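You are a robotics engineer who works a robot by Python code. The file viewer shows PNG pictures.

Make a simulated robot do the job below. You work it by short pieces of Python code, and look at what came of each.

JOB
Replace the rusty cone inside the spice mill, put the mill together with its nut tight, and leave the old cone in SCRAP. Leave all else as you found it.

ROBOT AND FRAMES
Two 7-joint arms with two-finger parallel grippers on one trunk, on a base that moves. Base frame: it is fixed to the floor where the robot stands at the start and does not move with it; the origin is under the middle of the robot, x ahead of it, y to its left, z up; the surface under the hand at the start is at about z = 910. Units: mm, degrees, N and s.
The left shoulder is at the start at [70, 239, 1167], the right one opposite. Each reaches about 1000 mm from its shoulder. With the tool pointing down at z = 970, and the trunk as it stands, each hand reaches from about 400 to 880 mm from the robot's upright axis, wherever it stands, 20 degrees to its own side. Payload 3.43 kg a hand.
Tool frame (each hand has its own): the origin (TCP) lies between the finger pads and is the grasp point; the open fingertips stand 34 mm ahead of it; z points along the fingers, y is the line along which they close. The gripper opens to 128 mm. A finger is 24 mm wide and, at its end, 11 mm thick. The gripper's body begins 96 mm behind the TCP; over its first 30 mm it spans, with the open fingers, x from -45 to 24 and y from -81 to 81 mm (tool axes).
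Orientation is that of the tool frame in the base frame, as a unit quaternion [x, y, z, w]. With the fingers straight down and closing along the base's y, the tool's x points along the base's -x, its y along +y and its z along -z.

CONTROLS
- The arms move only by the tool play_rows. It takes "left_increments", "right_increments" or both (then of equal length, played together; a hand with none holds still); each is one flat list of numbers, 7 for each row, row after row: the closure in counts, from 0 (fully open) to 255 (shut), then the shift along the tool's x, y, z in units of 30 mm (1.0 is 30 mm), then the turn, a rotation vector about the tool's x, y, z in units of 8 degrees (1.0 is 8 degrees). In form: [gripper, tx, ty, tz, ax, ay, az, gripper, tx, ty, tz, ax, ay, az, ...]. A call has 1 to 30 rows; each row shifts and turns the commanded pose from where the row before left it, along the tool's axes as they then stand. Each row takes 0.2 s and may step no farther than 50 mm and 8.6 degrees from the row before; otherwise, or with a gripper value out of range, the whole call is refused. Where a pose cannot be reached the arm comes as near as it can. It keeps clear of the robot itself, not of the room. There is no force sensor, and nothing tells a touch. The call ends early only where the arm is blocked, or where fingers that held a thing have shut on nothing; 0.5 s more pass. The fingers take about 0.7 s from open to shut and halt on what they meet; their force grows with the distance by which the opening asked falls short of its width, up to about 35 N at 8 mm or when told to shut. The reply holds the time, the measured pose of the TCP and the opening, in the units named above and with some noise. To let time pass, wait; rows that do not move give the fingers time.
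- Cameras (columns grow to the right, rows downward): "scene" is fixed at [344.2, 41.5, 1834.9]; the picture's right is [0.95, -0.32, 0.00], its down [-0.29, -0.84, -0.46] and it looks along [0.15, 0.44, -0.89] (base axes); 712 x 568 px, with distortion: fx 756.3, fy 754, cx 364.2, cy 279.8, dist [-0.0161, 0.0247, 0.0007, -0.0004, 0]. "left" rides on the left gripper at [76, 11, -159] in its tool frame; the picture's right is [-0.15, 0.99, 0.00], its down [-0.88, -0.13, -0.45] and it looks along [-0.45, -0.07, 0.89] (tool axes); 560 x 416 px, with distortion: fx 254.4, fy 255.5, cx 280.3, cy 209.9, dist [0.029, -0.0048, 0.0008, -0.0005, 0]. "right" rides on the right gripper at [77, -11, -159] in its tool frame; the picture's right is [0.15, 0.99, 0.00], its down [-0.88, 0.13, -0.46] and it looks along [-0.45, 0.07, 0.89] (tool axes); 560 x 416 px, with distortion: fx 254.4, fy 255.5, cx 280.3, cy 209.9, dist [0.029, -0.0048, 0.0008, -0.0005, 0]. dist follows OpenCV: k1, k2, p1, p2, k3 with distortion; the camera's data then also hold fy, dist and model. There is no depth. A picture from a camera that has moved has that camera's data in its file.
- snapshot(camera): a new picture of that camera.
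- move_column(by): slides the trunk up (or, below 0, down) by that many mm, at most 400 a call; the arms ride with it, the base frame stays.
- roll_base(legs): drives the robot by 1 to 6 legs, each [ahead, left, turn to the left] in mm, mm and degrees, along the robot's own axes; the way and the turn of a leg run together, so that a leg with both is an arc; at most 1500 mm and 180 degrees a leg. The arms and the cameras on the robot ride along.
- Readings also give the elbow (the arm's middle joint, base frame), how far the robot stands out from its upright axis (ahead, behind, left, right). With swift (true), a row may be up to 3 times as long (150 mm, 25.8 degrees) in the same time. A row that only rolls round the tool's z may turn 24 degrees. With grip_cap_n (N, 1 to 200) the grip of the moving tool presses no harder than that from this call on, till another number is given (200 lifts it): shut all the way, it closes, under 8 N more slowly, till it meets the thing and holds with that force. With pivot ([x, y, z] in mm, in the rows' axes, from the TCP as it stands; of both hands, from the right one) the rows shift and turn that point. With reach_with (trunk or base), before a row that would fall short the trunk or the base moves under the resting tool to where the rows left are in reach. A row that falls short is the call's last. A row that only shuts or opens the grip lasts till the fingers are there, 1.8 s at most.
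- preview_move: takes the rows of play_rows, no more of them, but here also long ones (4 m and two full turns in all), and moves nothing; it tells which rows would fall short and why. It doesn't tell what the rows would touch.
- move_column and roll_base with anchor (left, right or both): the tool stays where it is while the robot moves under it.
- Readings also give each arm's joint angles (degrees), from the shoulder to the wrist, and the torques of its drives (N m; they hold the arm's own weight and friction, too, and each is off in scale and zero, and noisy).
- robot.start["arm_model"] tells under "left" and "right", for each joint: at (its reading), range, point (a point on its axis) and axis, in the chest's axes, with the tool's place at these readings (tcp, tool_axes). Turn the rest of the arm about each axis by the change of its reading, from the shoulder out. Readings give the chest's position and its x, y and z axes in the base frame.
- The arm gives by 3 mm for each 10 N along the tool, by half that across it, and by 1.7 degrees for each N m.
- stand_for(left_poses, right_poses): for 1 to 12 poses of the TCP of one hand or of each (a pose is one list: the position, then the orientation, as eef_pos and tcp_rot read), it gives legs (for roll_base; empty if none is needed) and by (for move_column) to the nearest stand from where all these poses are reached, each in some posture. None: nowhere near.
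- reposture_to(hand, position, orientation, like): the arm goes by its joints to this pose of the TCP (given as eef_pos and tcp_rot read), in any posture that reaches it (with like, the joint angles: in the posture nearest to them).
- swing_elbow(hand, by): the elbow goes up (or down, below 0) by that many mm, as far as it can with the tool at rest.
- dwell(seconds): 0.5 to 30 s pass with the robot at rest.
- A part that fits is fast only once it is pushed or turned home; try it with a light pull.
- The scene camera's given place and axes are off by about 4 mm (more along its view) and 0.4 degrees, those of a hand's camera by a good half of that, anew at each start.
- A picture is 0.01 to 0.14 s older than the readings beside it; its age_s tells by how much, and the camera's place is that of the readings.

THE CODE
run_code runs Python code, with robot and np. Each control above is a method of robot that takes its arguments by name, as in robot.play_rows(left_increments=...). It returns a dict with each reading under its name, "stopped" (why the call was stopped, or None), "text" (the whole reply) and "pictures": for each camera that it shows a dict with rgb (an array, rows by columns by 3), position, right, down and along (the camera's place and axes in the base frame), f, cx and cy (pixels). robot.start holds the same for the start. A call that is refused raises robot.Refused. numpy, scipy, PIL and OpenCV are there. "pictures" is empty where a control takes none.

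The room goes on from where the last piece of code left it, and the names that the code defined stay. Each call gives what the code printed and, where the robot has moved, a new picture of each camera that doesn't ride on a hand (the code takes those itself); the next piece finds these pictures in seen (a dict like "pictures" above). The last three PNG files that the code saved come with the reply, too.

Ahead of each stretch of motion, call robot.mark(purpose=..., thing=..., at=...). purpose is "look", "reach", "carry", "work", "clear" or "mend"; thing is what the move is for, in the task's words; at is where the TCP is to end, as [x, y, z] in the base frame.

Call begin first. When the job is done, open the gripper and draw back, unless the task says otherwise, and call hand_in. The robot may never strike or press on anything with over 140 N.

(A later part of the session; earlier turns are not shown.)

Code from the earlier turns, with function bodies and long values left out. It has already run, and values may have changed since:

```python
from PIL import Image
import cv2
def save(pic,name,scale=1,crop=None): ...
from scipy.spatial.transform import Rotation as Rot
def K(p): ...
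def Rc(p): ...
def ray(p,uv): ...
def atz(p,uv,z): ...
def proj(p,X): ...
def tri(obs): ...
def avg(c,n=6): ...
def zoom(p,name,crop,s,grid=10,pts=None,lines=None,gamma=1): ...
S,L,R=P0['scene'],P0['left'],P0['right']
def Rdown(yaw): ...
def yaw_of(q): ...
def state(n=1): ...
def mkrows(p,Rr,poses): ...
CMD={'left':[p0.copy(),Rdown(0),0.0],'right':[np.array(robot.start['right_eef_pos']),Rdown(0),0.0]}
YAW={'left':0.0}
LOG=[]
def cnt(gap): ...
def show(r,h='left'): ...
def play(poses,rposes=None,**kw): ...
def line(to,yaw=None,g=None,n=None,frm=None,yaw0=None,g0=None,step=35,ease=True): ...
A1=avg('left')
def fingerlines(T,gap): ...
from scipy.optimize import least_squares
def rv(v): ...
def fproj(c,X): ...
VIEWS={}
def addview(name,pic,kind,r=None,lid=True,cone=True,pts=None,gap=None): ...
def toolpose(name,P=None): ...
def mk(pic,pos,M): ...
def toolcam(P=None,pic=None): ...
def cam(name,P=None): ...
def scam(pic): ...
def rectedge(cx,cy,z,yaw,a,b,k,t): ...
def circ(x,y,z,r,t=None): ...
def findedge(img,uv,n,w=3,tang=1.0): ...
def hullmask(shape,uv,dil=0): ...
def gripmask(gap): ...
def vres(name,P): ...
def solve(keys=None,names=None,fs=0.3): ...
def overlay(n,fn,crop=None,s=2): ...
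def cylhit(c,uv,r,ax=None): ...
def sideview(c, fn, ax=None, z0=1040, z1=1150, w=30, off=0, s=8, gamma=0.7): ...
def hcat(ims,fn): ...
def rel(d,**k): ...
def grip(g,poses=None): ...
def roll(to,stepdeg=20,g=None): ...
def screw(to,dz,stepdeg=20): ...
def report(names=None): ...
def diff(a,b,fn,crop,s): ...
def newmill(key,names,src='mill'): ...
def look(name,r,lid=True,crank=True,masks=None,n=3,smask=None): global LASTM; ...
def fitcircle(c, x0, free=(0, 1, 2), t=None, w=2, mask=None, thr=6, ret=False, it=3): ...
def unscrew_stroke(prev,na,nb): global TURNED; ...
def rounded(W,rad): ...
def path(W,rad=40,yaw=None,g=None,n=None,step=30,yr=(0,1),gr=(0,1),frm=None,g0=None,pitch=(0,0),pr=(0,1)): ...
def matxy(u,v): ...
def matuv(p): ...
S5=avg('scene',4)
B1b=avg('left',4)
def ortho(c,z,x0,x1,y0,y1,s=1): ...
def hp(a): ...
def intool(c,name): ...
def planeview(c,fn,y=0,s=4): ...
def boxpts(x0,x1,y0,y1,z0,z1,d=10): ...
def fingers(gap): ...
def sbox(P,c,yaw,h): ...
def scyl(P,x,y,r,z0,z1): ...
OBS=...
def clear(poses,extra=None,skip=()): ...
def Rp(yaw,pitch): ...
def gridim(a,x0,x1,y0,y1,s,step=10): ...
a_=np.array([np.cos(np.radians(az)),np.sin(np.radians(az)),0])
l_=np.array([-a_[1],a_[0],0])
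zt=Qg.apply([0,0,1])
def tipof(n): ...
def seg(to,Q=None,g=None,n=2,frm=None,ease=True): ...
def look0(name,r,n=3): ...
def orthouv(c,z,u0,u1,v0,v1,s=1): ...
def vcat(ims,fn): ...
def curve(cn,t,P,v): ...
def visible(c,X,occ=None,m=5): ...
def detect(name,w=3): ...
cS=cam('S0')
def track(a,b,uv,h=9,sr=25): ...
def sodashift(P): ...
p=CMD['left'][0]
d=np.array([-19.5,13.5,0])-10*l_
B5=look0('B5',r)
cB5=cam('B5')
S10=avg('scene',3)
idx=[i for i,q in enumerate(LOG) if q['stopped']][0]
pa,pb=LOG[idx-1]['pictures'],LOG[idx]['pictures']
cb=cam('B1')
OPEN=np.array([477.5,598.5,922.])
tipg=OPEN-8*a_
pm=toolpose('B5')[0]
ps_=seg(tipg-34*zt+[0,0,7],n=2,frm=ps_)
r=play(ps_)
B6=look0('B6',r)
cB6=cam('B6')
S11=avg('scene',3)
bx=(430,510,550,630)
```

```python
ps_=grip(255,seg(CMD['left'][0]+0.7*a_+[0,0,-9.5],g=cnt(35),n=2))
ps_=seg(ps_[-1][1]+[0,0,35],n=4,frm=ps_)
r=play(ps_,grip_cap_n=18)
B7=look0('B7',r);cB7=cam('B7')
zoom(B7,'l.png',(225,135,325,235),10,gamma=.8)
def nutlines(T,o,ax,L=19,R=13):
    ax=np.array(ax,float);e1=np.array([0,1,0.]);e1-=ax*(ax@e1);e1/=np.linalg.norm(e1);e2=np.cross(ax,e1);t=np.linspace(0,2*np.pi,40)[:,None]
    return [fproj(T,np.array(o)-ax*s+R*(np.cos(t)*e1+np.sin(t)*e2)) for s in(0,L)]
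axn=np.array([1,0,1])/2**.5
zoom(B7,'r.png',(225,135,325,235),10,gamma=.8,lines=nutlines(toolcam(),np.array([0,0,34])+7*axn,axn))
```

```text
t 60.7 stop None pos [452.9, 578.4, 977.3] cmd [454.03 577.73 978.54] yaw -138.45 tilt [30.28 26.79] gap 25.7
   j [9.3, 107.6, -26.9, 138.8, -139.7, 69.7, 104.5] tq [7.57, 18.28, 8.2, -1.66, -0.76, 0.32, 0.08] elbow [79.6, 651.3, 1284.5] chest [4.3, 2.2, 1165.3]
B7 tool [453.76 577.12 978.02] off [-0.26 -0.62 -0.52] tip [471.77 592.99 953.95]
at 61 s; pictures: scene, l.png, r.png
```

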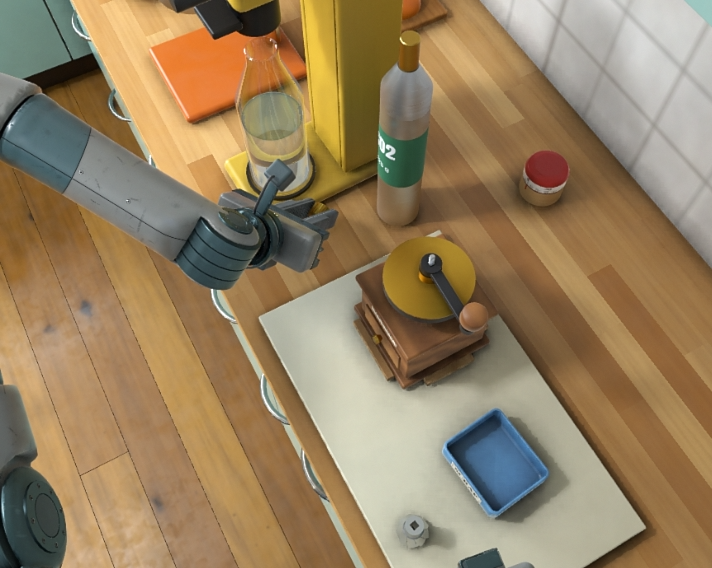

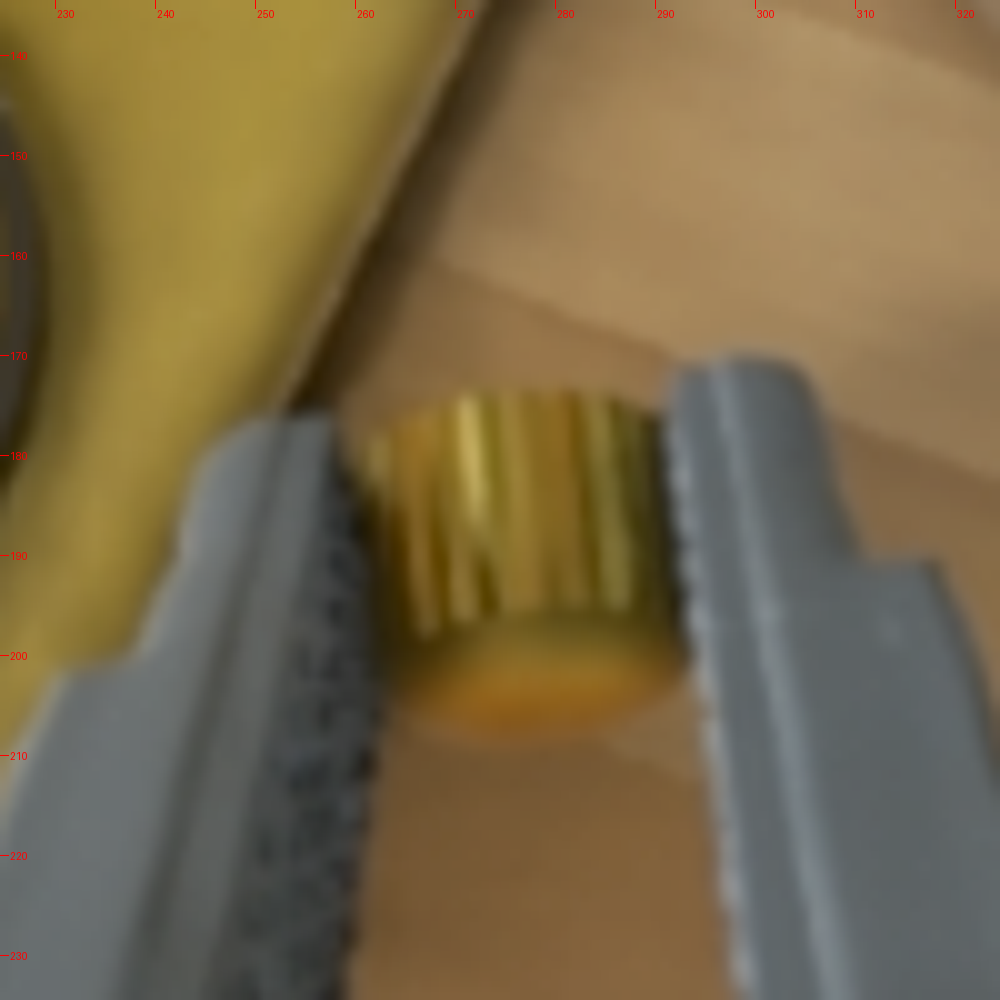

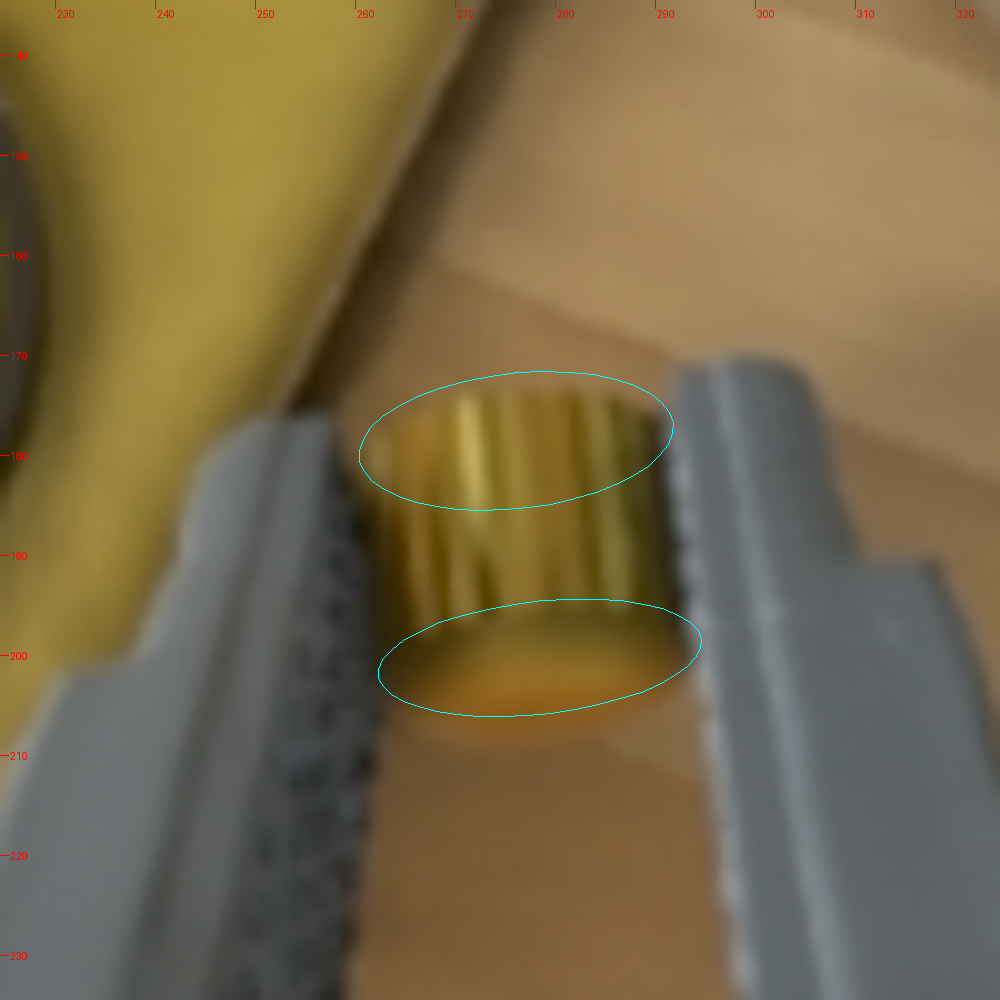

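```python
OBS['carafe']=lambda P:scyl(P,440,692,43,920,1185)
OBS['sodacol']=lambda P:sbox(P,np.array([560,716,1140]),12,np.array([45,50,230]));OBS['sodahead']=lambda P:sbox(P,np.array([440,692,1275]),12,np.array([120,50,95]))
NUTXY=matxy(-103,78);Qf=Rp(300,-45);print(NUTXY,Qf.apply(axn))
tip0=CMD['left'][0]+34*zt
YAW['left']=221.5
tp=path([[395,520,985],[*NUTXY,985],[*NUTXY,944]],rad=[70,(70,30)],yaw=300,pitch=(45,-45),n=17,frm=tip0,yr=(0,.95),pr=(0.05,.95))
ps_=[(g,q-34*Q.apply([0,0,1]),Q) for g,q,Q in tp]
clear(ps_)
print([round(np.linalg.norm(q-236*Q.apply([0,0,1])-[70,239,1167])) for g,q,Q in ps_])
rows=np.array(mkrows(CMD['left'][0],CMD['left'][1],ps_)).reshape(-1,7);print(np.linalg.norm(rows[:,1:4],axis=1)*30,np.linalg.norm(rows[:,4:],axis=1)*8)
print(robot.preview_move(left_increments=list(rows.ravel()))['text'])
```

```text
[411.04 339.25] [-0.  0. -1.]
clear {'millbox': (22, 0), 'hopper': (36, 13), 'shaft': (50, 10), 'co2': (63, 0), 'carafe': (38, 0), 'sodacol': (81, 0), 'sodahead': (50, 14)}
[344, 358, 371, 383, 392, 400, 405, 410, 413, 414, 411, 404, 394, 382, 371, 364, 363]
[ 5.83  8.49 11.71 14.82 17.59 19.83 21.47 22.47 22.8  22.44 21.35 19.74
 17.84 15.98 14.6  12.46  6.09] [4.94 7.63 7.63 7.63 7.63 7.63 7.63 7.63 7.63 7.63 7.63 7.63 7.63 7.63
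 7.63 7.63 1.14]
every row is in reach
at 61 s; pictures: scene
```

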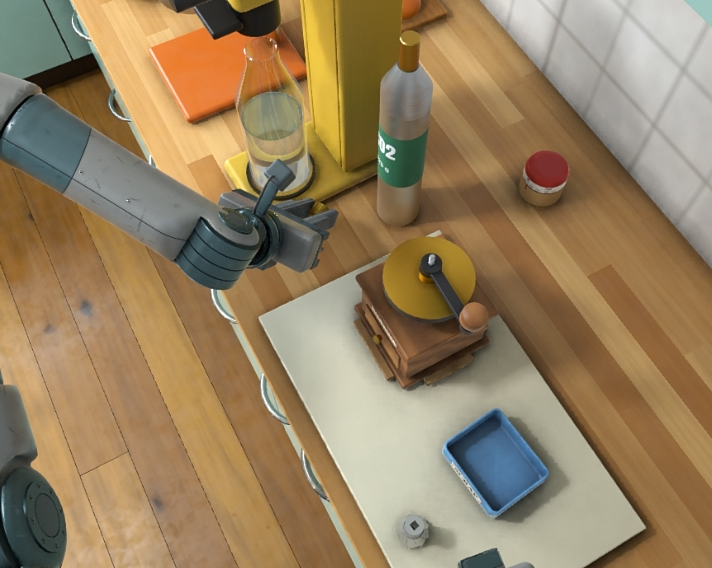

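```python
zf=Qf.apply([0,0,1])
robot.mark(purpose='mend',thing='nut',at=[float(x) for x in np.r_[NUTXY,931]-34*zf])
r=play(ps_)
B8=look('B8',r);S12=avg('scene',4)
zoom(B8,'l.png',(150,60,450,270),4,gamma=.8,lines=nutlines(toolcam(),np.array([0,0,34])+5.5*axn,axn))
u,v=fproj(cS,tipof('B8'))[0].astype(int);zoom(S12,'s.png',(u-40,v-50,u+40,v+30),12,gamma=.8)
```

```text
t 64.7 stop None pos [399.1, 360.2, 965.8] cmd [399.02 360.07 968.04] yaw -59.89 tilt [ 20.36 -35.08] gap 25.7
   j [-15.9, 60.0, 33.8, 135.7, -80.2, 80.2, 153.7] tq [5.26, 15.48, 7.55, 1.09, 0.43, -0.81, 0.07] elbow [40.6, 620.4, 968.5] chest [4.3, 2.1, 1165.8]
code35:27: RuntimeWarning: invalid value encountered in cast
  ii=np.round(uv).astype(int);ok[ok]&=~mask[ii[ok,1],ii[ok,0]]
B8 tool [399.73 360.18 964.38] off [ 0.71  0.11 -3.66] tip [411.8  339.34 940.38] tilt [ 20.34 -35.12] yaw -59.89 corr [ 0.01 -0.1  -0.97 -0.08  0.09 -0.  ] 24 0.198 mill [546.1  399.51   9.76]
at 65 s; pictures: scene, l.png, s.png
```

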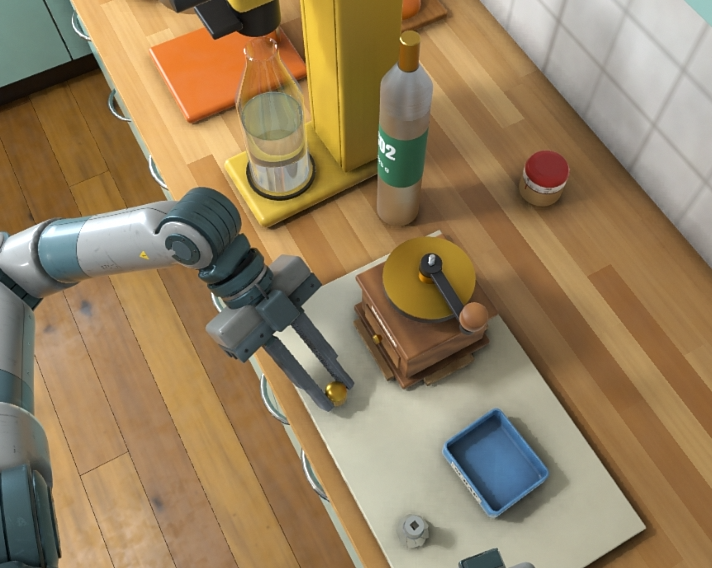

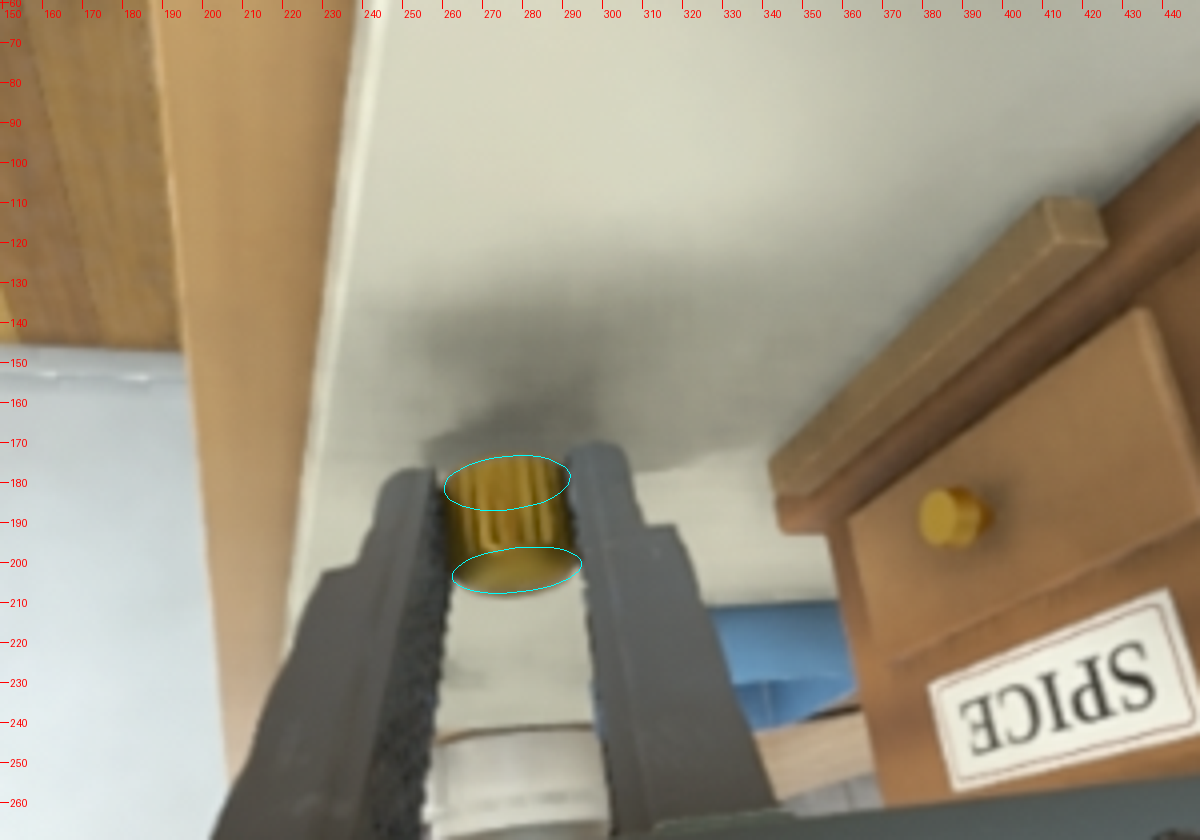

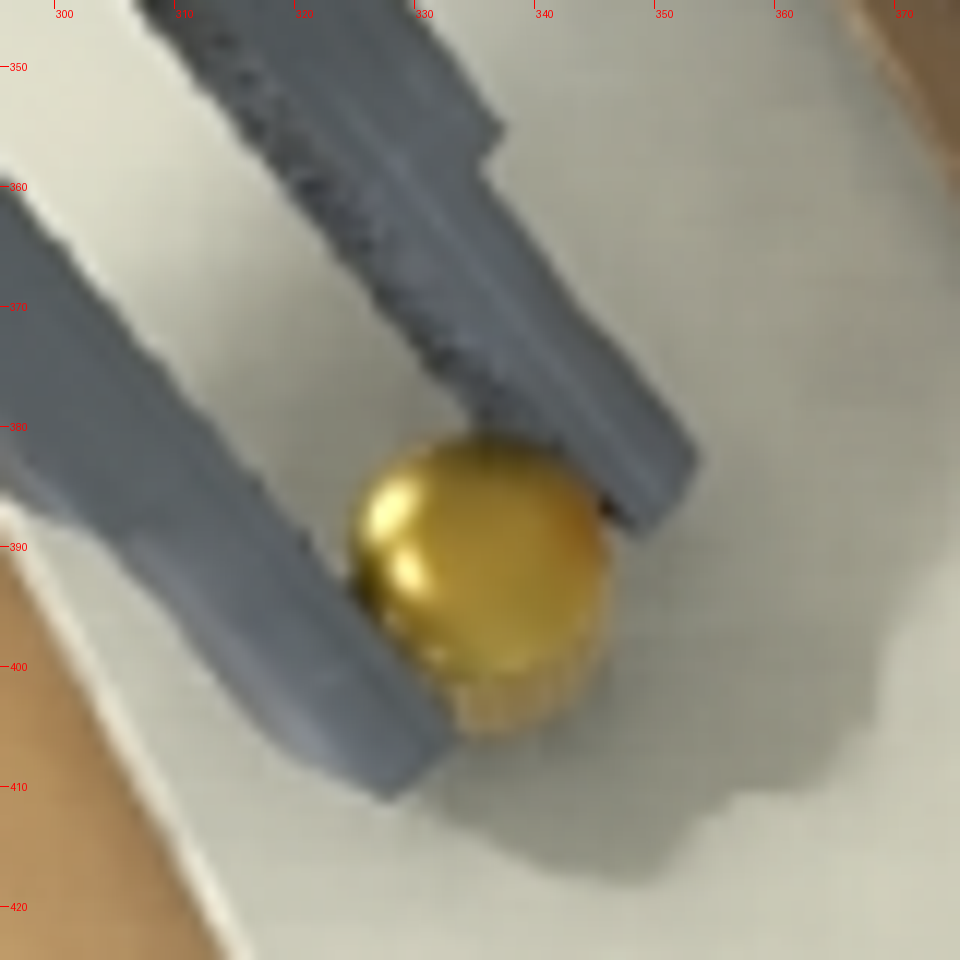

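```python
r=play(seg(CMD['left'][0]+[0,0,-11],n=3))
B9=look('B9',r)
zoom(B9,'l.png',(200,110,360,240),6,gamma=.8)
```

```text
t 65.6 stop None pos [399.1, 359.2, 958.8] cmd [399.02 360.07 957.04] yaw -59.76 tilt [ 20.56 -35.13] gap 25.7
   j [-16.6, 59.1, 33.4, 135.7, -81.1, 80.0, 152.9] tq [3.45, 14.93, 5.54, 1.27, 0.26, -0.06, 0.04] elbow [39.6, 614.8, 962.9] chest [2.3, 1.8, 1168.1]
B9 tool [399.02 359.71 957.38] off [-0.   -0.36  0.34] tip [411.18 338.89 933.4 ] tilt [ 20.49 -35.08] yaw -59.84 corr [-0.03  0.15 -0.78  0.1   0.04  0.01] 14 0.153 mill [546.1  399.51   9.76]
at 66 s; pictures: scene, l.png
```

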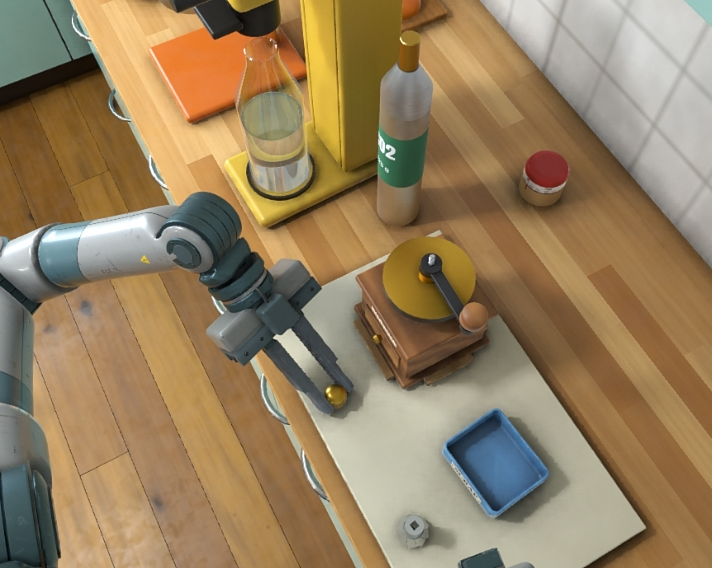

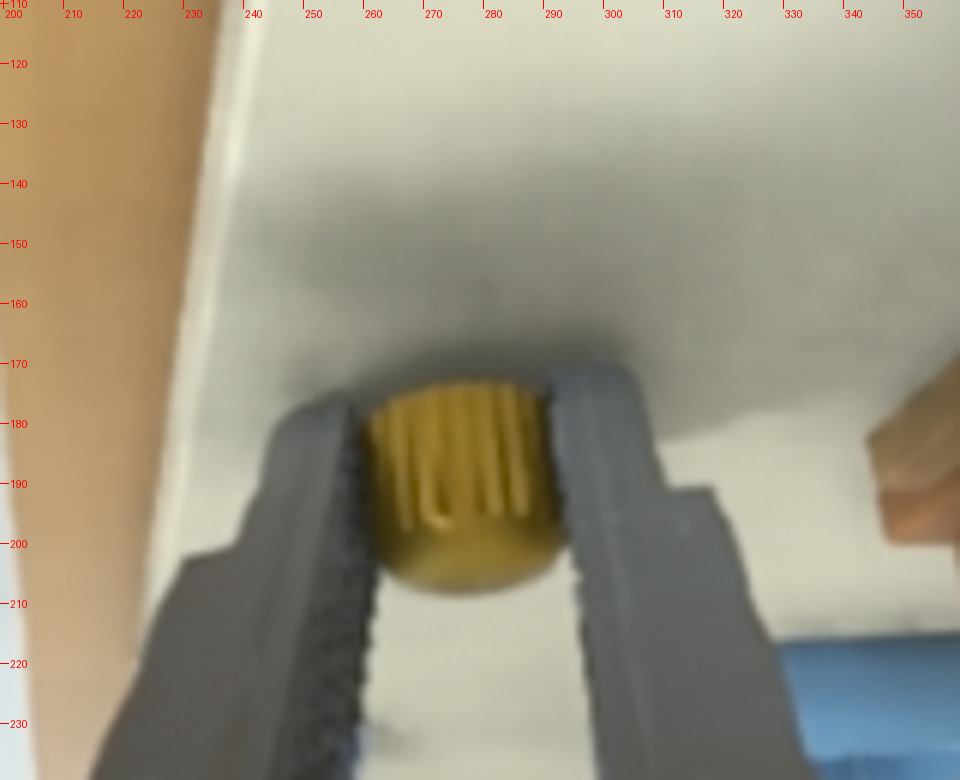

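```python
ps_=seg(CMD['left'][0]+[0,0,-3.5],n=2)
r=play(ps_);B10=look0('B10',r,1)
robot.mark(purpose='clear',thing='nut',at=[float(x) for x in CMD['left'][0]+[0,0,45]])
r=play(grip(cnt(40)))
B11=look0('B11',r)
zoom(B11,'l.png',(200,110,360,240),6,gamma=.8,lines=nutlines(toolcam(),np.array([0,0,34])+5.5*axn,axn))
S13=avg('scene',6)
zoom(S13,'s.png',(410,245,495,340),12,5,gamma=.6);zoom(B1b,'r.png',(295,190,355,260),14,5,gamma=.6)
```

```text
t 66.0 stop None pos [399.0, 359.3, 958.7] cmd [399.02 360.07 953.54] yaw -59.80 tilt [ 20.65 -35.3 ] gap 25.6
   j [-16.7, 58.9, 33.5, 135.6, -81.0, 79.9, 152.6] tq [1.39, 14.2, 3.55, 1.08, 0.06, 0.97, 0.0] elbow [36.9, 613.2, 963.7] chest [2.0, 1.6, 1168.2]
B10 tool [399.41 359.23 958.58] off [ 0.39 -0.84  5.03] tip [411.66 338.29 934.76]
t 66.6 stop None pos [399.1, 359.2, 958.7] cmd [399.02 360.07 953.54] yaw -59.75 tilt [ 20.65 -35.26] gap 39.1
   j [-16.7, 58.9, 33.5, 135.5, -81.0, 79.9, 152.7] tq [0.09, 13.85, 2.33, 0.75, -0.4, 1.89, -0.05] elbow [38.4, 616.4, 959.9] chest [3.7, 1.6, 1167.3]
B11 tool [399.51 359.12 958.58] off [ 0.48 -0.95  5.04] tip [411.76 338.2  934.74]
at 67 s; pictures: scene, l.png, s.png, r.png
```

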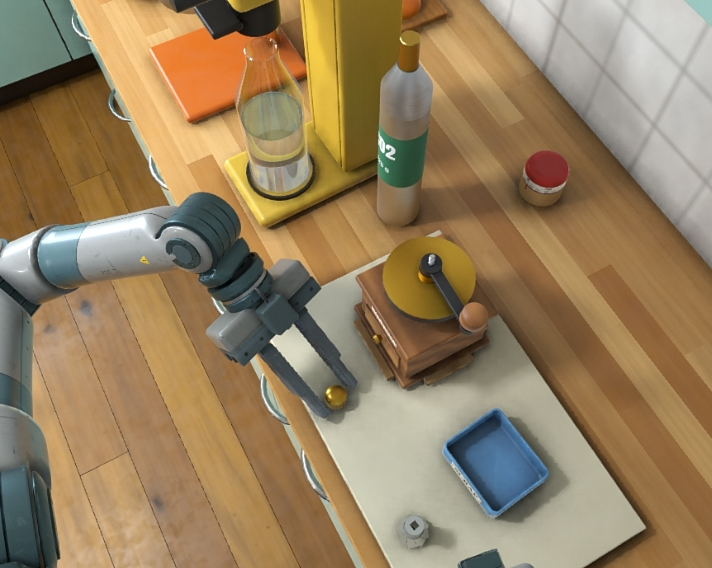

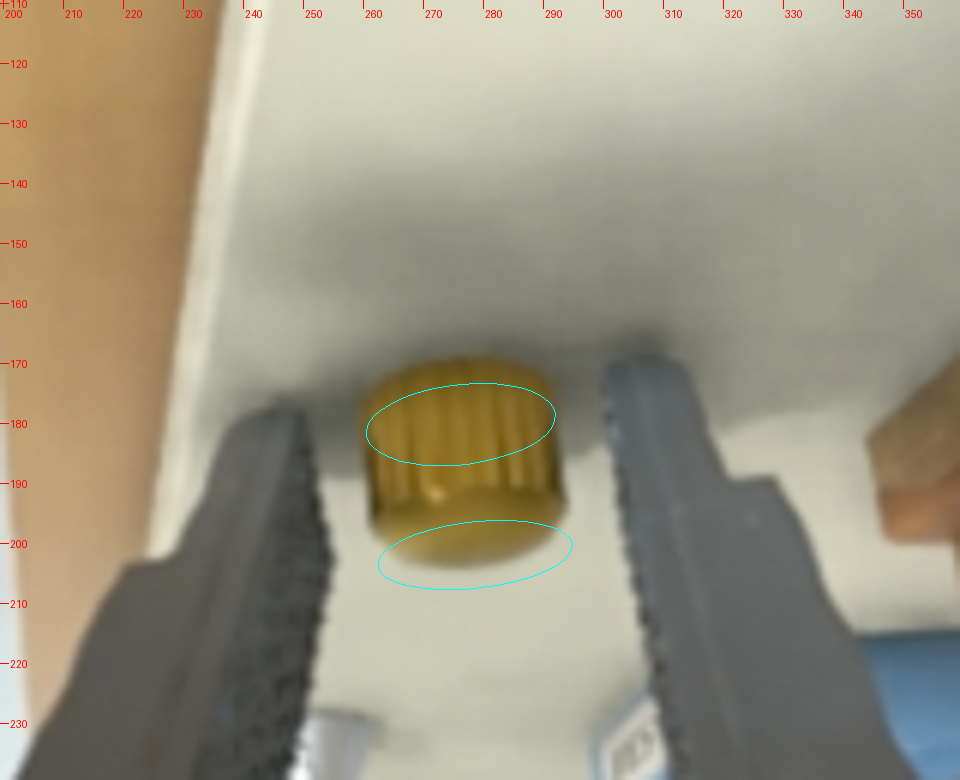

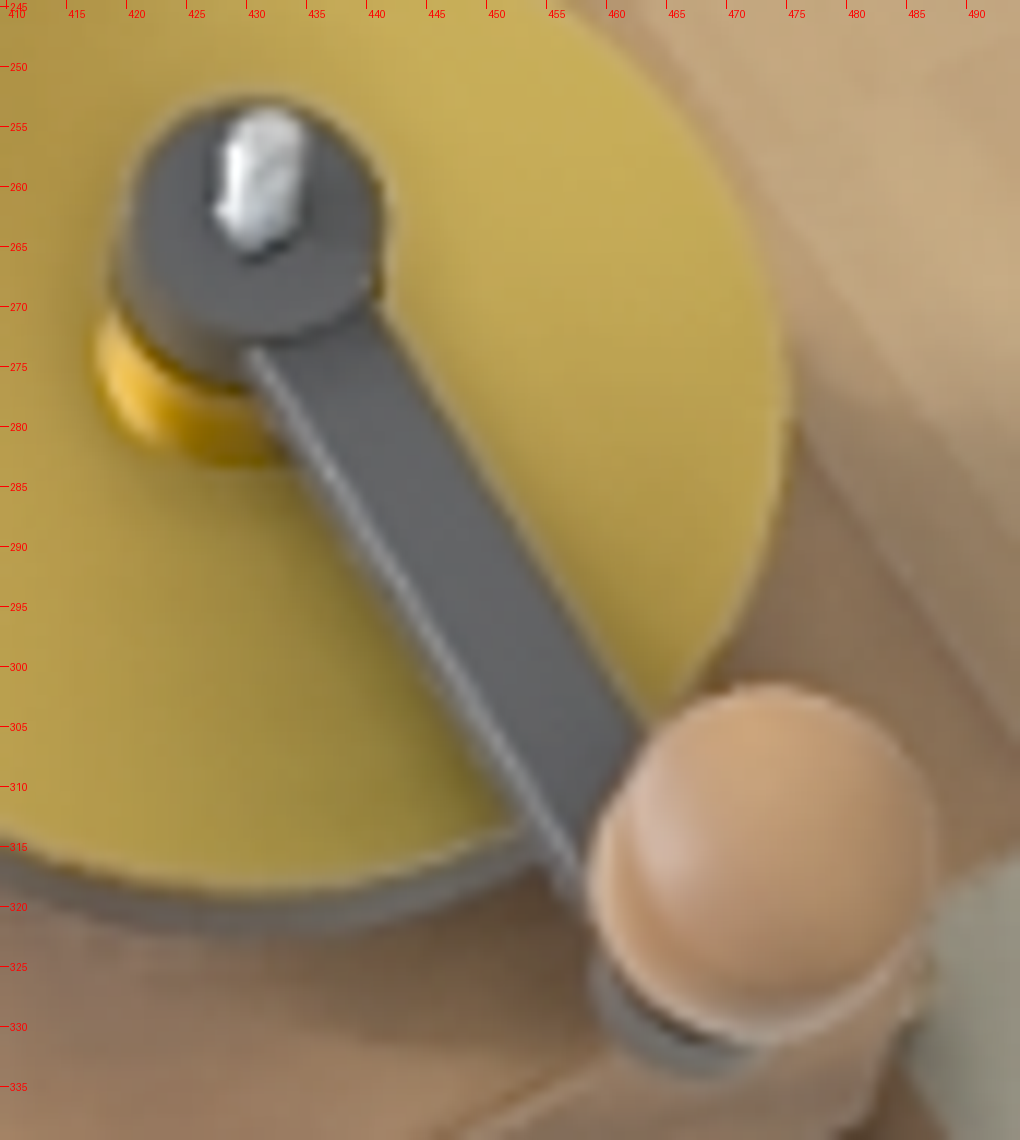

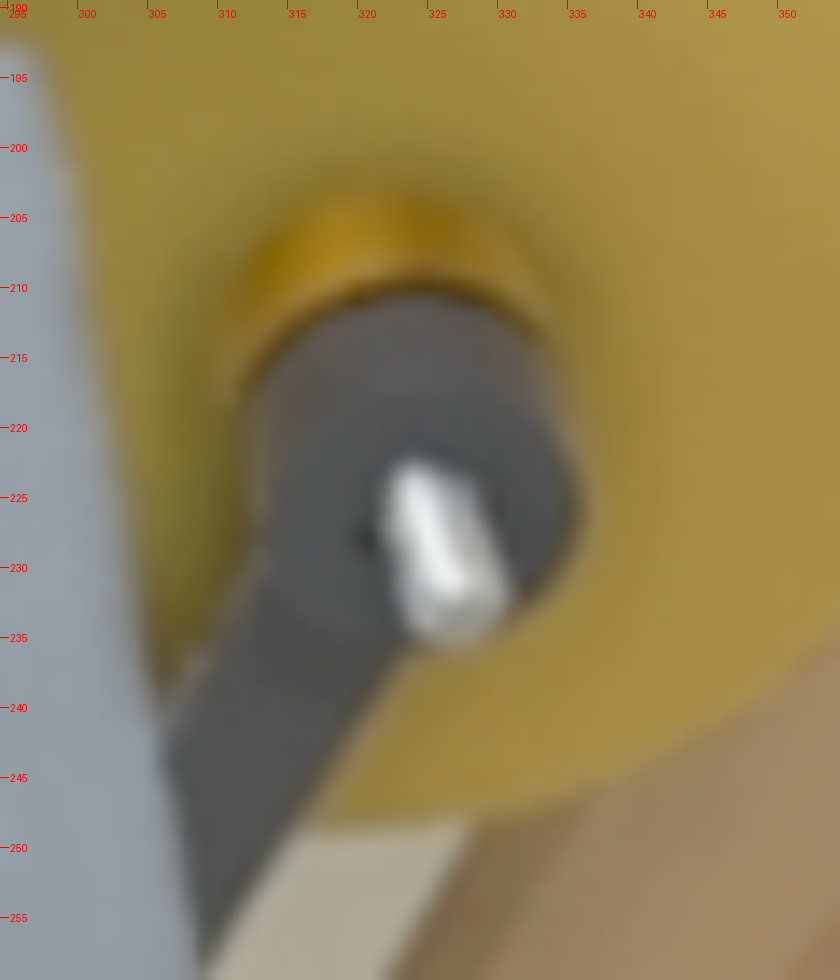

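```python
MATZ=925.
def crops(items,fn,s,gamma=.55):
    ims=[]
    for p,c in items:
        zoom(p,'tmp.png',c,s,5,gamma=gamma);ims.append(Image.open('tmp.png').copy())
    import os;os.remove('tmp.png');hcat(ims,fn)
crops([(VIEWS['A5']['pic'],(140,115,290,200))],'l.png',9)
crops([(R,(495,265,560,325)),(A1,(212,200,302,262))],'r.png',10)
crops([(S,(410,240,495,340)),(S13,(410,240,495,340))],'s.png',9)
```

```text
at 67 s; pictures: l.png, r.png, s.png
```

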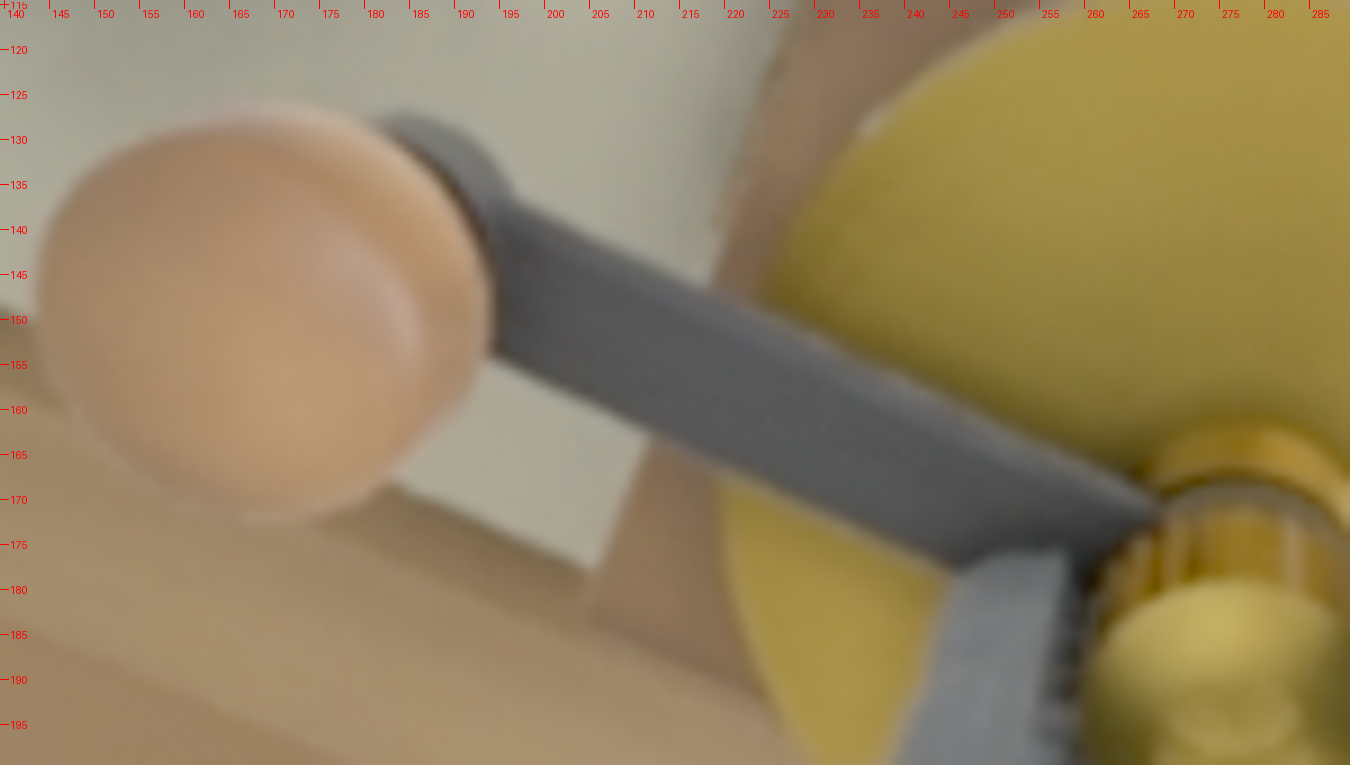

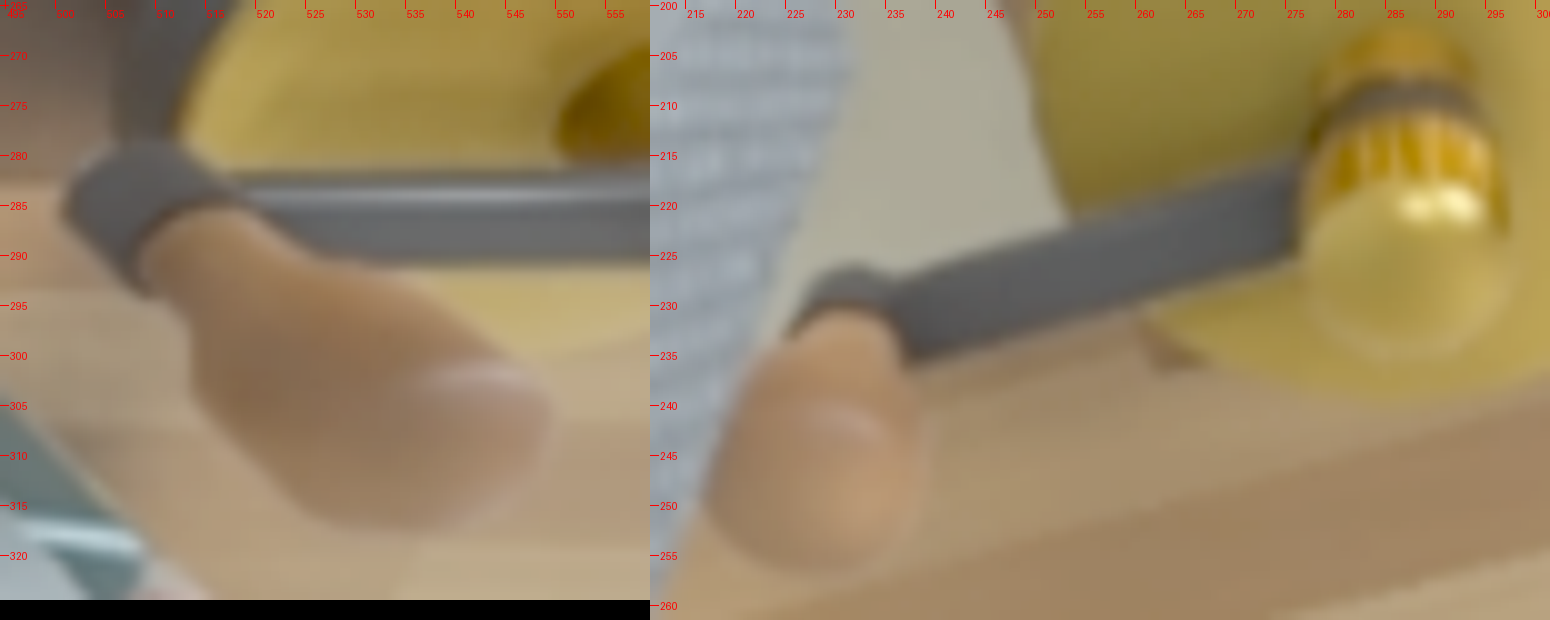

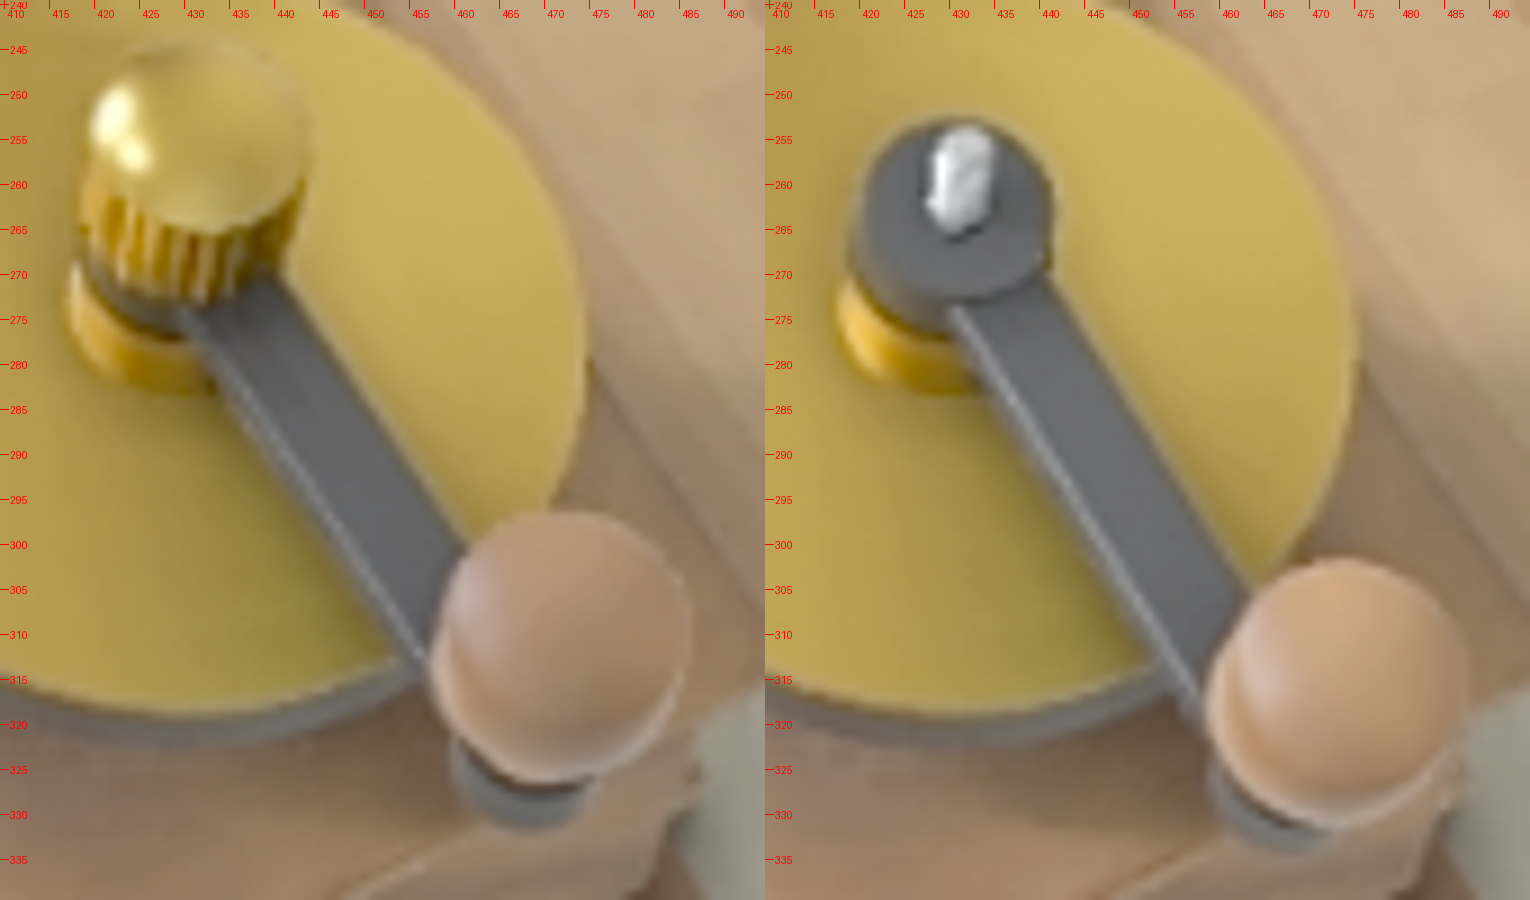

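```python
def lathe(prof,x=0,y=0,n=32):
    t=np.arange(n)/n;return np.vstack([circ(x,y,z,r,t) for r,z in prof])
def box8(x0,x1,y0,y1,z0,z1): return np.array([[x,y,z] for x in(x0,x1) for y in(y0,y1) for z in(z0,z1)],float)
def silsamples(c,parts,use,w=2,mask=None,sp=1.5,thr=6,front=None):
    # parts: dict name -> points; 'use': names whose outline is measured; front: name -> parts that may hide it (default: all others)
    img=c['rgb'].astype(float);H={};out=[]
    for k,X in parts.items():
        uv=fproj(c,X);h=cv2.convexHull(uv.astype(np.float32),returnPoints=False)[:,0];H[k]=(uv,h)
    for k in use:
        uv,h=H[k];i,j=h,np.roll(h,-1);Ls=np.linalg.norm(uv[j]-uv[i],axis=1);cs=np.r_[0,np.cumsum(Ls)];s=np.arange(0,cs[-1],sp)
        e=np.searchsorted(cs,s,side='right')-1;f=(s-cs[e])/Ls[e];I,J=i[e],j[e];q=uv[I]+(uv[J]-uv[I])*f[:,None];d=(uv[J]-uv[I])/Ls[e][:,None];nn=np.c_[-d[:,1],d[:,0]]
        ok=(q[:,0]>4)&(q[:,0]<img.shape[1]-5)&(q[:,1]>4)&(q[:,1]<img.shape[0]-5)
        for o in (front[k] if front and k in front else [o for o in parts if o!=k]):
            if o not in H: continue
            poly=H[o][0][H[o][1]].astype(np.float32);ok&=np.array([cv2.pointPolygonTest(poly,(float(a),float(b)),True)<-1.3 for a,b in q])
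        if mask is not None: ii=np.round(q).astype(int);ok[ok]&=~mask[ii[ok,1],ii[ok,0]]
        if ok.sum()<2: continue
        m,g,good=findedge(img,q[ok],nn[ok],w,.7);good&=g>thr
        out.append((k,I[ok][good],J[ok][good],f[ok][good],m[good],nn[ok][good]))
    return out
def silfit(model,x0,free,views,use,prior=None,ws=(3,2,1.5),front=None,thr=6,verbose=True):
    x=dict(x0);prior=prior or {}
    for it,w in enumerate(ws):
        smp=[silsamples(c,model(x,i),use,w,m,front=front,thr=thr) for i,(c,m) in enumerate(views)]
        def res(y):
            xx=dict(x);xx.update(zip(free,y));o=[]
            for i,((c,m),ss) in enumerate(zip(views,smp)):
                P=model(xx,i)
                for k,I,J,f,q,nn in ss:
                    if len(I): o.append(((fproj(c,P[k][I]+(P[k][J]-P[k][I])*f[:,None])-q)*nn).sum(1))
            return np.concatenate(o),xx
        def fun(y):
            e,xx=res(y);fs=.8 if it==0 else .3
            return np.r_[np.sign(e)*fs*np.sqrt(np.log1p((e/fs)**2))/.4,[(xx[k]-x0[k])/s for k,s in prior.items()]]
        s=least_squares(fun,[x[k] for k in free],x_scale='jac');x.update(zip(free,s.x))
    sd=np.sqrt(np.diag(np.linalg.pinv(s.jac.T@s.jac)));e=res(s.x)[0]
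    if verbose: print(' '.join('%s=%.2f(%.2f)'%(k,x[k],d) for k,d in zip(free,sd)),'| n',len(e),'med %.2f'%np.median(np.abs(e)))
    x['_smp']=smp;return x
def silshow(model,x,views,fn,h=620,use=None,gamma=.6,pad=6):
    ims=[]
    for i,(c,m) in enumerate(views):
        P=model(x,i);Ls=[]
        for k,X in P.items():
            if use and k not in use: continue
            uv=fproj(c,X);hh=cv2.convexHull(uv.astype(np.float32))[:,0];Ls.append(np.vstack([hh,hh[:1]]))
        al=np.vstack(Ls);cr=(int(al[:,0].min()-pad),int(al[:,1].min()-pad),int(al[:,0].max()+pad),int(al[:,1].max()+pad))
        pts=[p for s in x['_smp'][i] for p in s[4]] if '_smp' in x else None
        zoom(c,'tmp.png',cr,max(1,int(h/max(cr[3]-cr[1],cr[2]-cr[0]))),10,pts=pts,lines=Ls,gamma=gamma);ims.append(Image.open('tmp.png').copy())
    import os;os.remove('tmp.png');hcat(ims,fn)
def crankR(x): return Rot.from_euler('ZYX',[x['yaw'],x['droop'],x.get('roll',0)],degrees=True)
def crank(x,i=0):
    P={'hub':lathe([(x['rh'],0),(x['rh'],x['hh'])]),'boss':lathe([(x['rb'],x['zb']),(x['rb'],x['hh'])],x['L']),'arm':box8(0,x['L'],-x['w'],x['w'],x['a0'],x['a1']),
       'knob':lathe([(x['rk']*.85,24),(x['rk'],x['zk']),(x['rk']*.92,x['zk']+4),(x['rk']*.7,x['zk']+7.5),(x['rk']*.3,x['zk']+9.5)],x['L']),'stem':lathe([(7,10),(7,24)],x['L'])}
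    Q=crankR(x);P={k:Q.apply(v)+[x['x'],x['y'],x['z']] for k,v in P.items()}
    if x.get('nut'): P['nut']=lathe([(13.3,1095),(13.3,1114),(8,1119)],x['x'],x['y'])
    if x.get('stud'): P['stud']=lathe([(4,1096),(4,1111)],546,400)
    return P
CK=dict(x=545.8,y=399.8,z=1085.,yaw=-80.3,droop=0,roll=0,rh=11.5,hh=10,rb=8,zb=0,L=80,w=6,a0=4,a1=9,rk=14,zk=38,nut=1)
vs=[(cam('S0'),None),(cam('R0'),None),(cam('A1'),gripmask(80)),(cam('A2'),gripmask(56)),(cam('A3'),gripmask(44)),(cam('A4'),gripmask(26))]
CK0=silfit(crank,CK,['z','yaw','rb','zb','L','w','a0','a1','rk','zk','rh'],vs,['hub','boss','arm','knob'],prior=dict(z=2,zb=2,a0=2,a1=2,rh=.5))
silshow(crank,CK0,vs[:3],'l.png')
CK=dict(CK0);CK.update(nut=0,stud=1,droop=4.5,z=CK0['z']+1,x=546.3,y=399.6)
cb=cam('B1');cb['rgb']=B1b['rgb']
vs=[(scam(S13),None),(cb,gripmask(0))]
CK1=silfit(crank,CK,['x','y','z','yaw','droop','roll','hh','rh'],vs,['hub','boss','arm','knob'],prior=dict(x=1,y=1,z=1,roll=2,hh=1))
silshow(crank,CK1,vs,'r.png',800)
```

```text
z=1084.98(0.50) yaw=-80.25(0.05) rb=8.53(0.18) zb=1.44(0.61) L=79.16(0.07) w=6.00(0.12) a0=4.61(0.56) a1=9.66(0.55) rk=14.68(0.08) zk=38.39(0.54) rh=12.86(0.17) | n 399 med 0.17
x=545.86(0.14) y=399.78(0.17) z=1086.16(0.34) yaw=-79.73(0.25) droop=6.38(0.29) roll=-0.10(0.51) hh=10.97(0.66) rh=12.61(0.15) | n 141 med 0.17
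at 67 s; pictures: l.png, r.png
```

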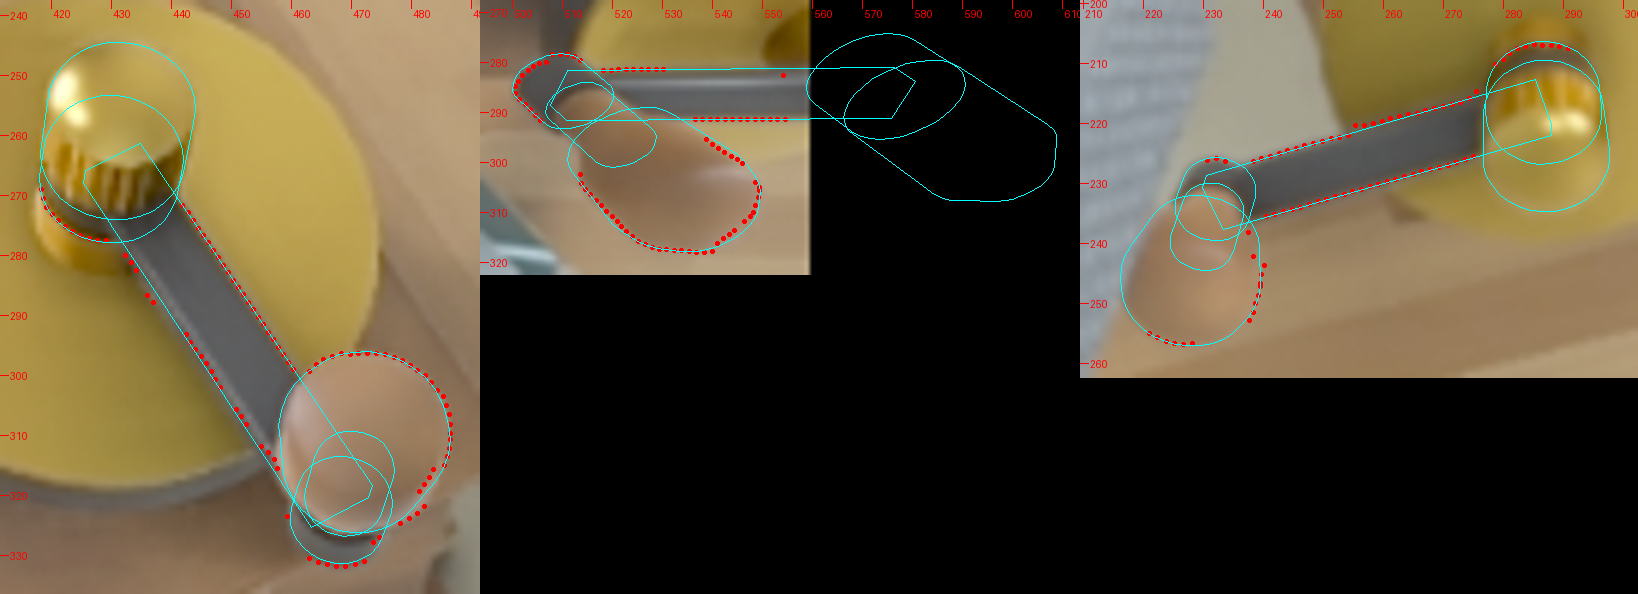

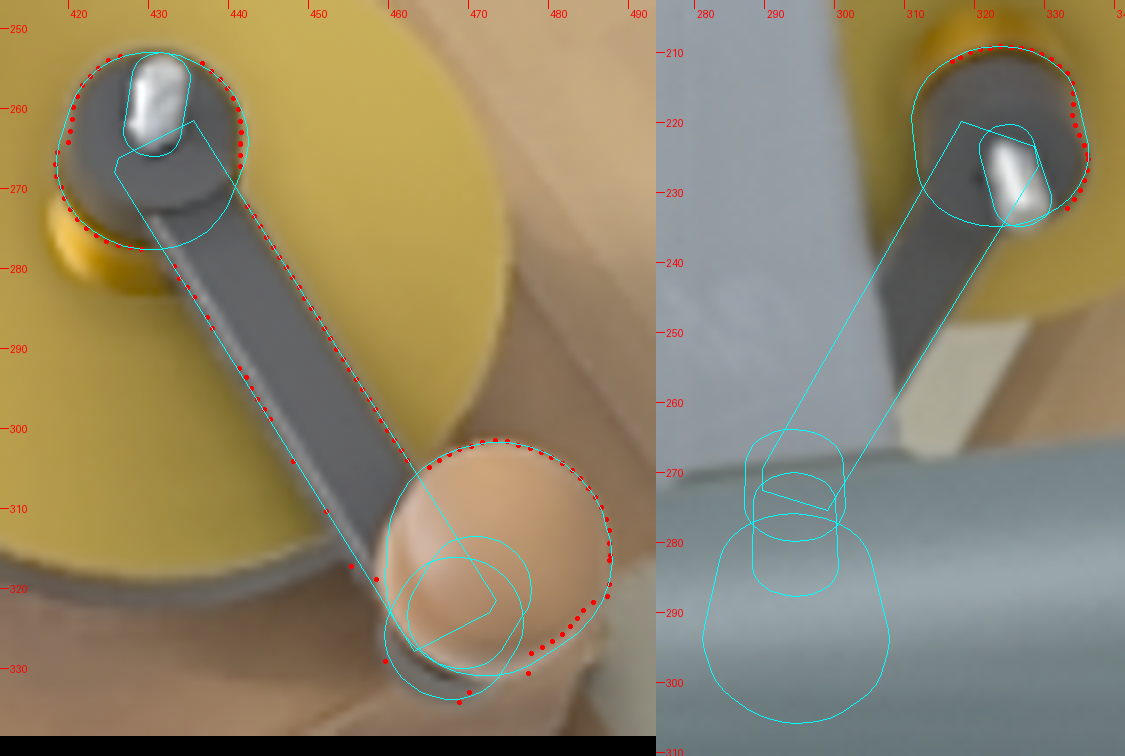

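```python
for z in [1230,1280,1330]: print(z,atz(cS,(180,8),z),atz(cS,(215,36),z))
OBS['nut']=lambda P:scyl(P,411.7,338.5,13.5,925,950)
robot.mark(purpose='reach',thing='crank',at=[553,359,1116])
p=CMD['left'][0]
ps_=seg(p+[0,0,14],n=1);ps_=seg(p+[0,0,36],n=1,frm=ps_)
tip0=ps_[-1][1]+34*zf;YAW['left']=300
tp=path([[415,340,1060],[440,345,1125]],rad=50,yaw=285,pitch=(-45,0),n=8,frm=tip0,g=cnt(34))
ps_+=[(g,q-34*Q.apply([0,0,1]),Q) for g,q,Q in tp]
clear(ps_)
r=play(ps_)
C1=look('C1',r);save(C1,'l.png',2)
```

```text
1230 [ 366.    722.42 1230.  ] [ 392.3   669.26 1230.  ]
1280 [ 364.35  666.09 1280.  ] [ 388.44  617.37 1280.  ]
1330 [ 362.69  609.76 1330.  ] [ 384.59  565.48 1330.  ]
clear {'millbox': (38, 0), 'hopper': (49, 5), 'shaft': (70, 4), 'knob': (69, 9), 'sodahead': (42, 1), 'nut': (6, 0)}
t 69.3 stop None pos [439.3, 346.3, 1159.7] cmd [ 440.  345. 1159.] yaw -75.14 tilt [ 0.11 -0.23] gap 33.7
   j [-14.8, 130.5, 30.2, 120.6, -51.1, 78.7, 147.8] tq [12.81, 11.22, 6.79, -6.54, -0.06, -0.11, 0.19] elbow [171.5, 555.8, 1441.9] chest [4.7, 1.7, 1167.7]
C1 tool [ 439.81  346.83 1159.35] off [-0.19  1.83  0.35] tip [ 439.85  346.74 1125.35] tilt [ 0.06 -0.16] yaw -75.20 corr [ 0.53  0.47 -0.53  0.04  0.04 -0.03] 280 0.110 mill [546.06 399.81  10.06]
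at 69 s; pictures: scene, l.png
```

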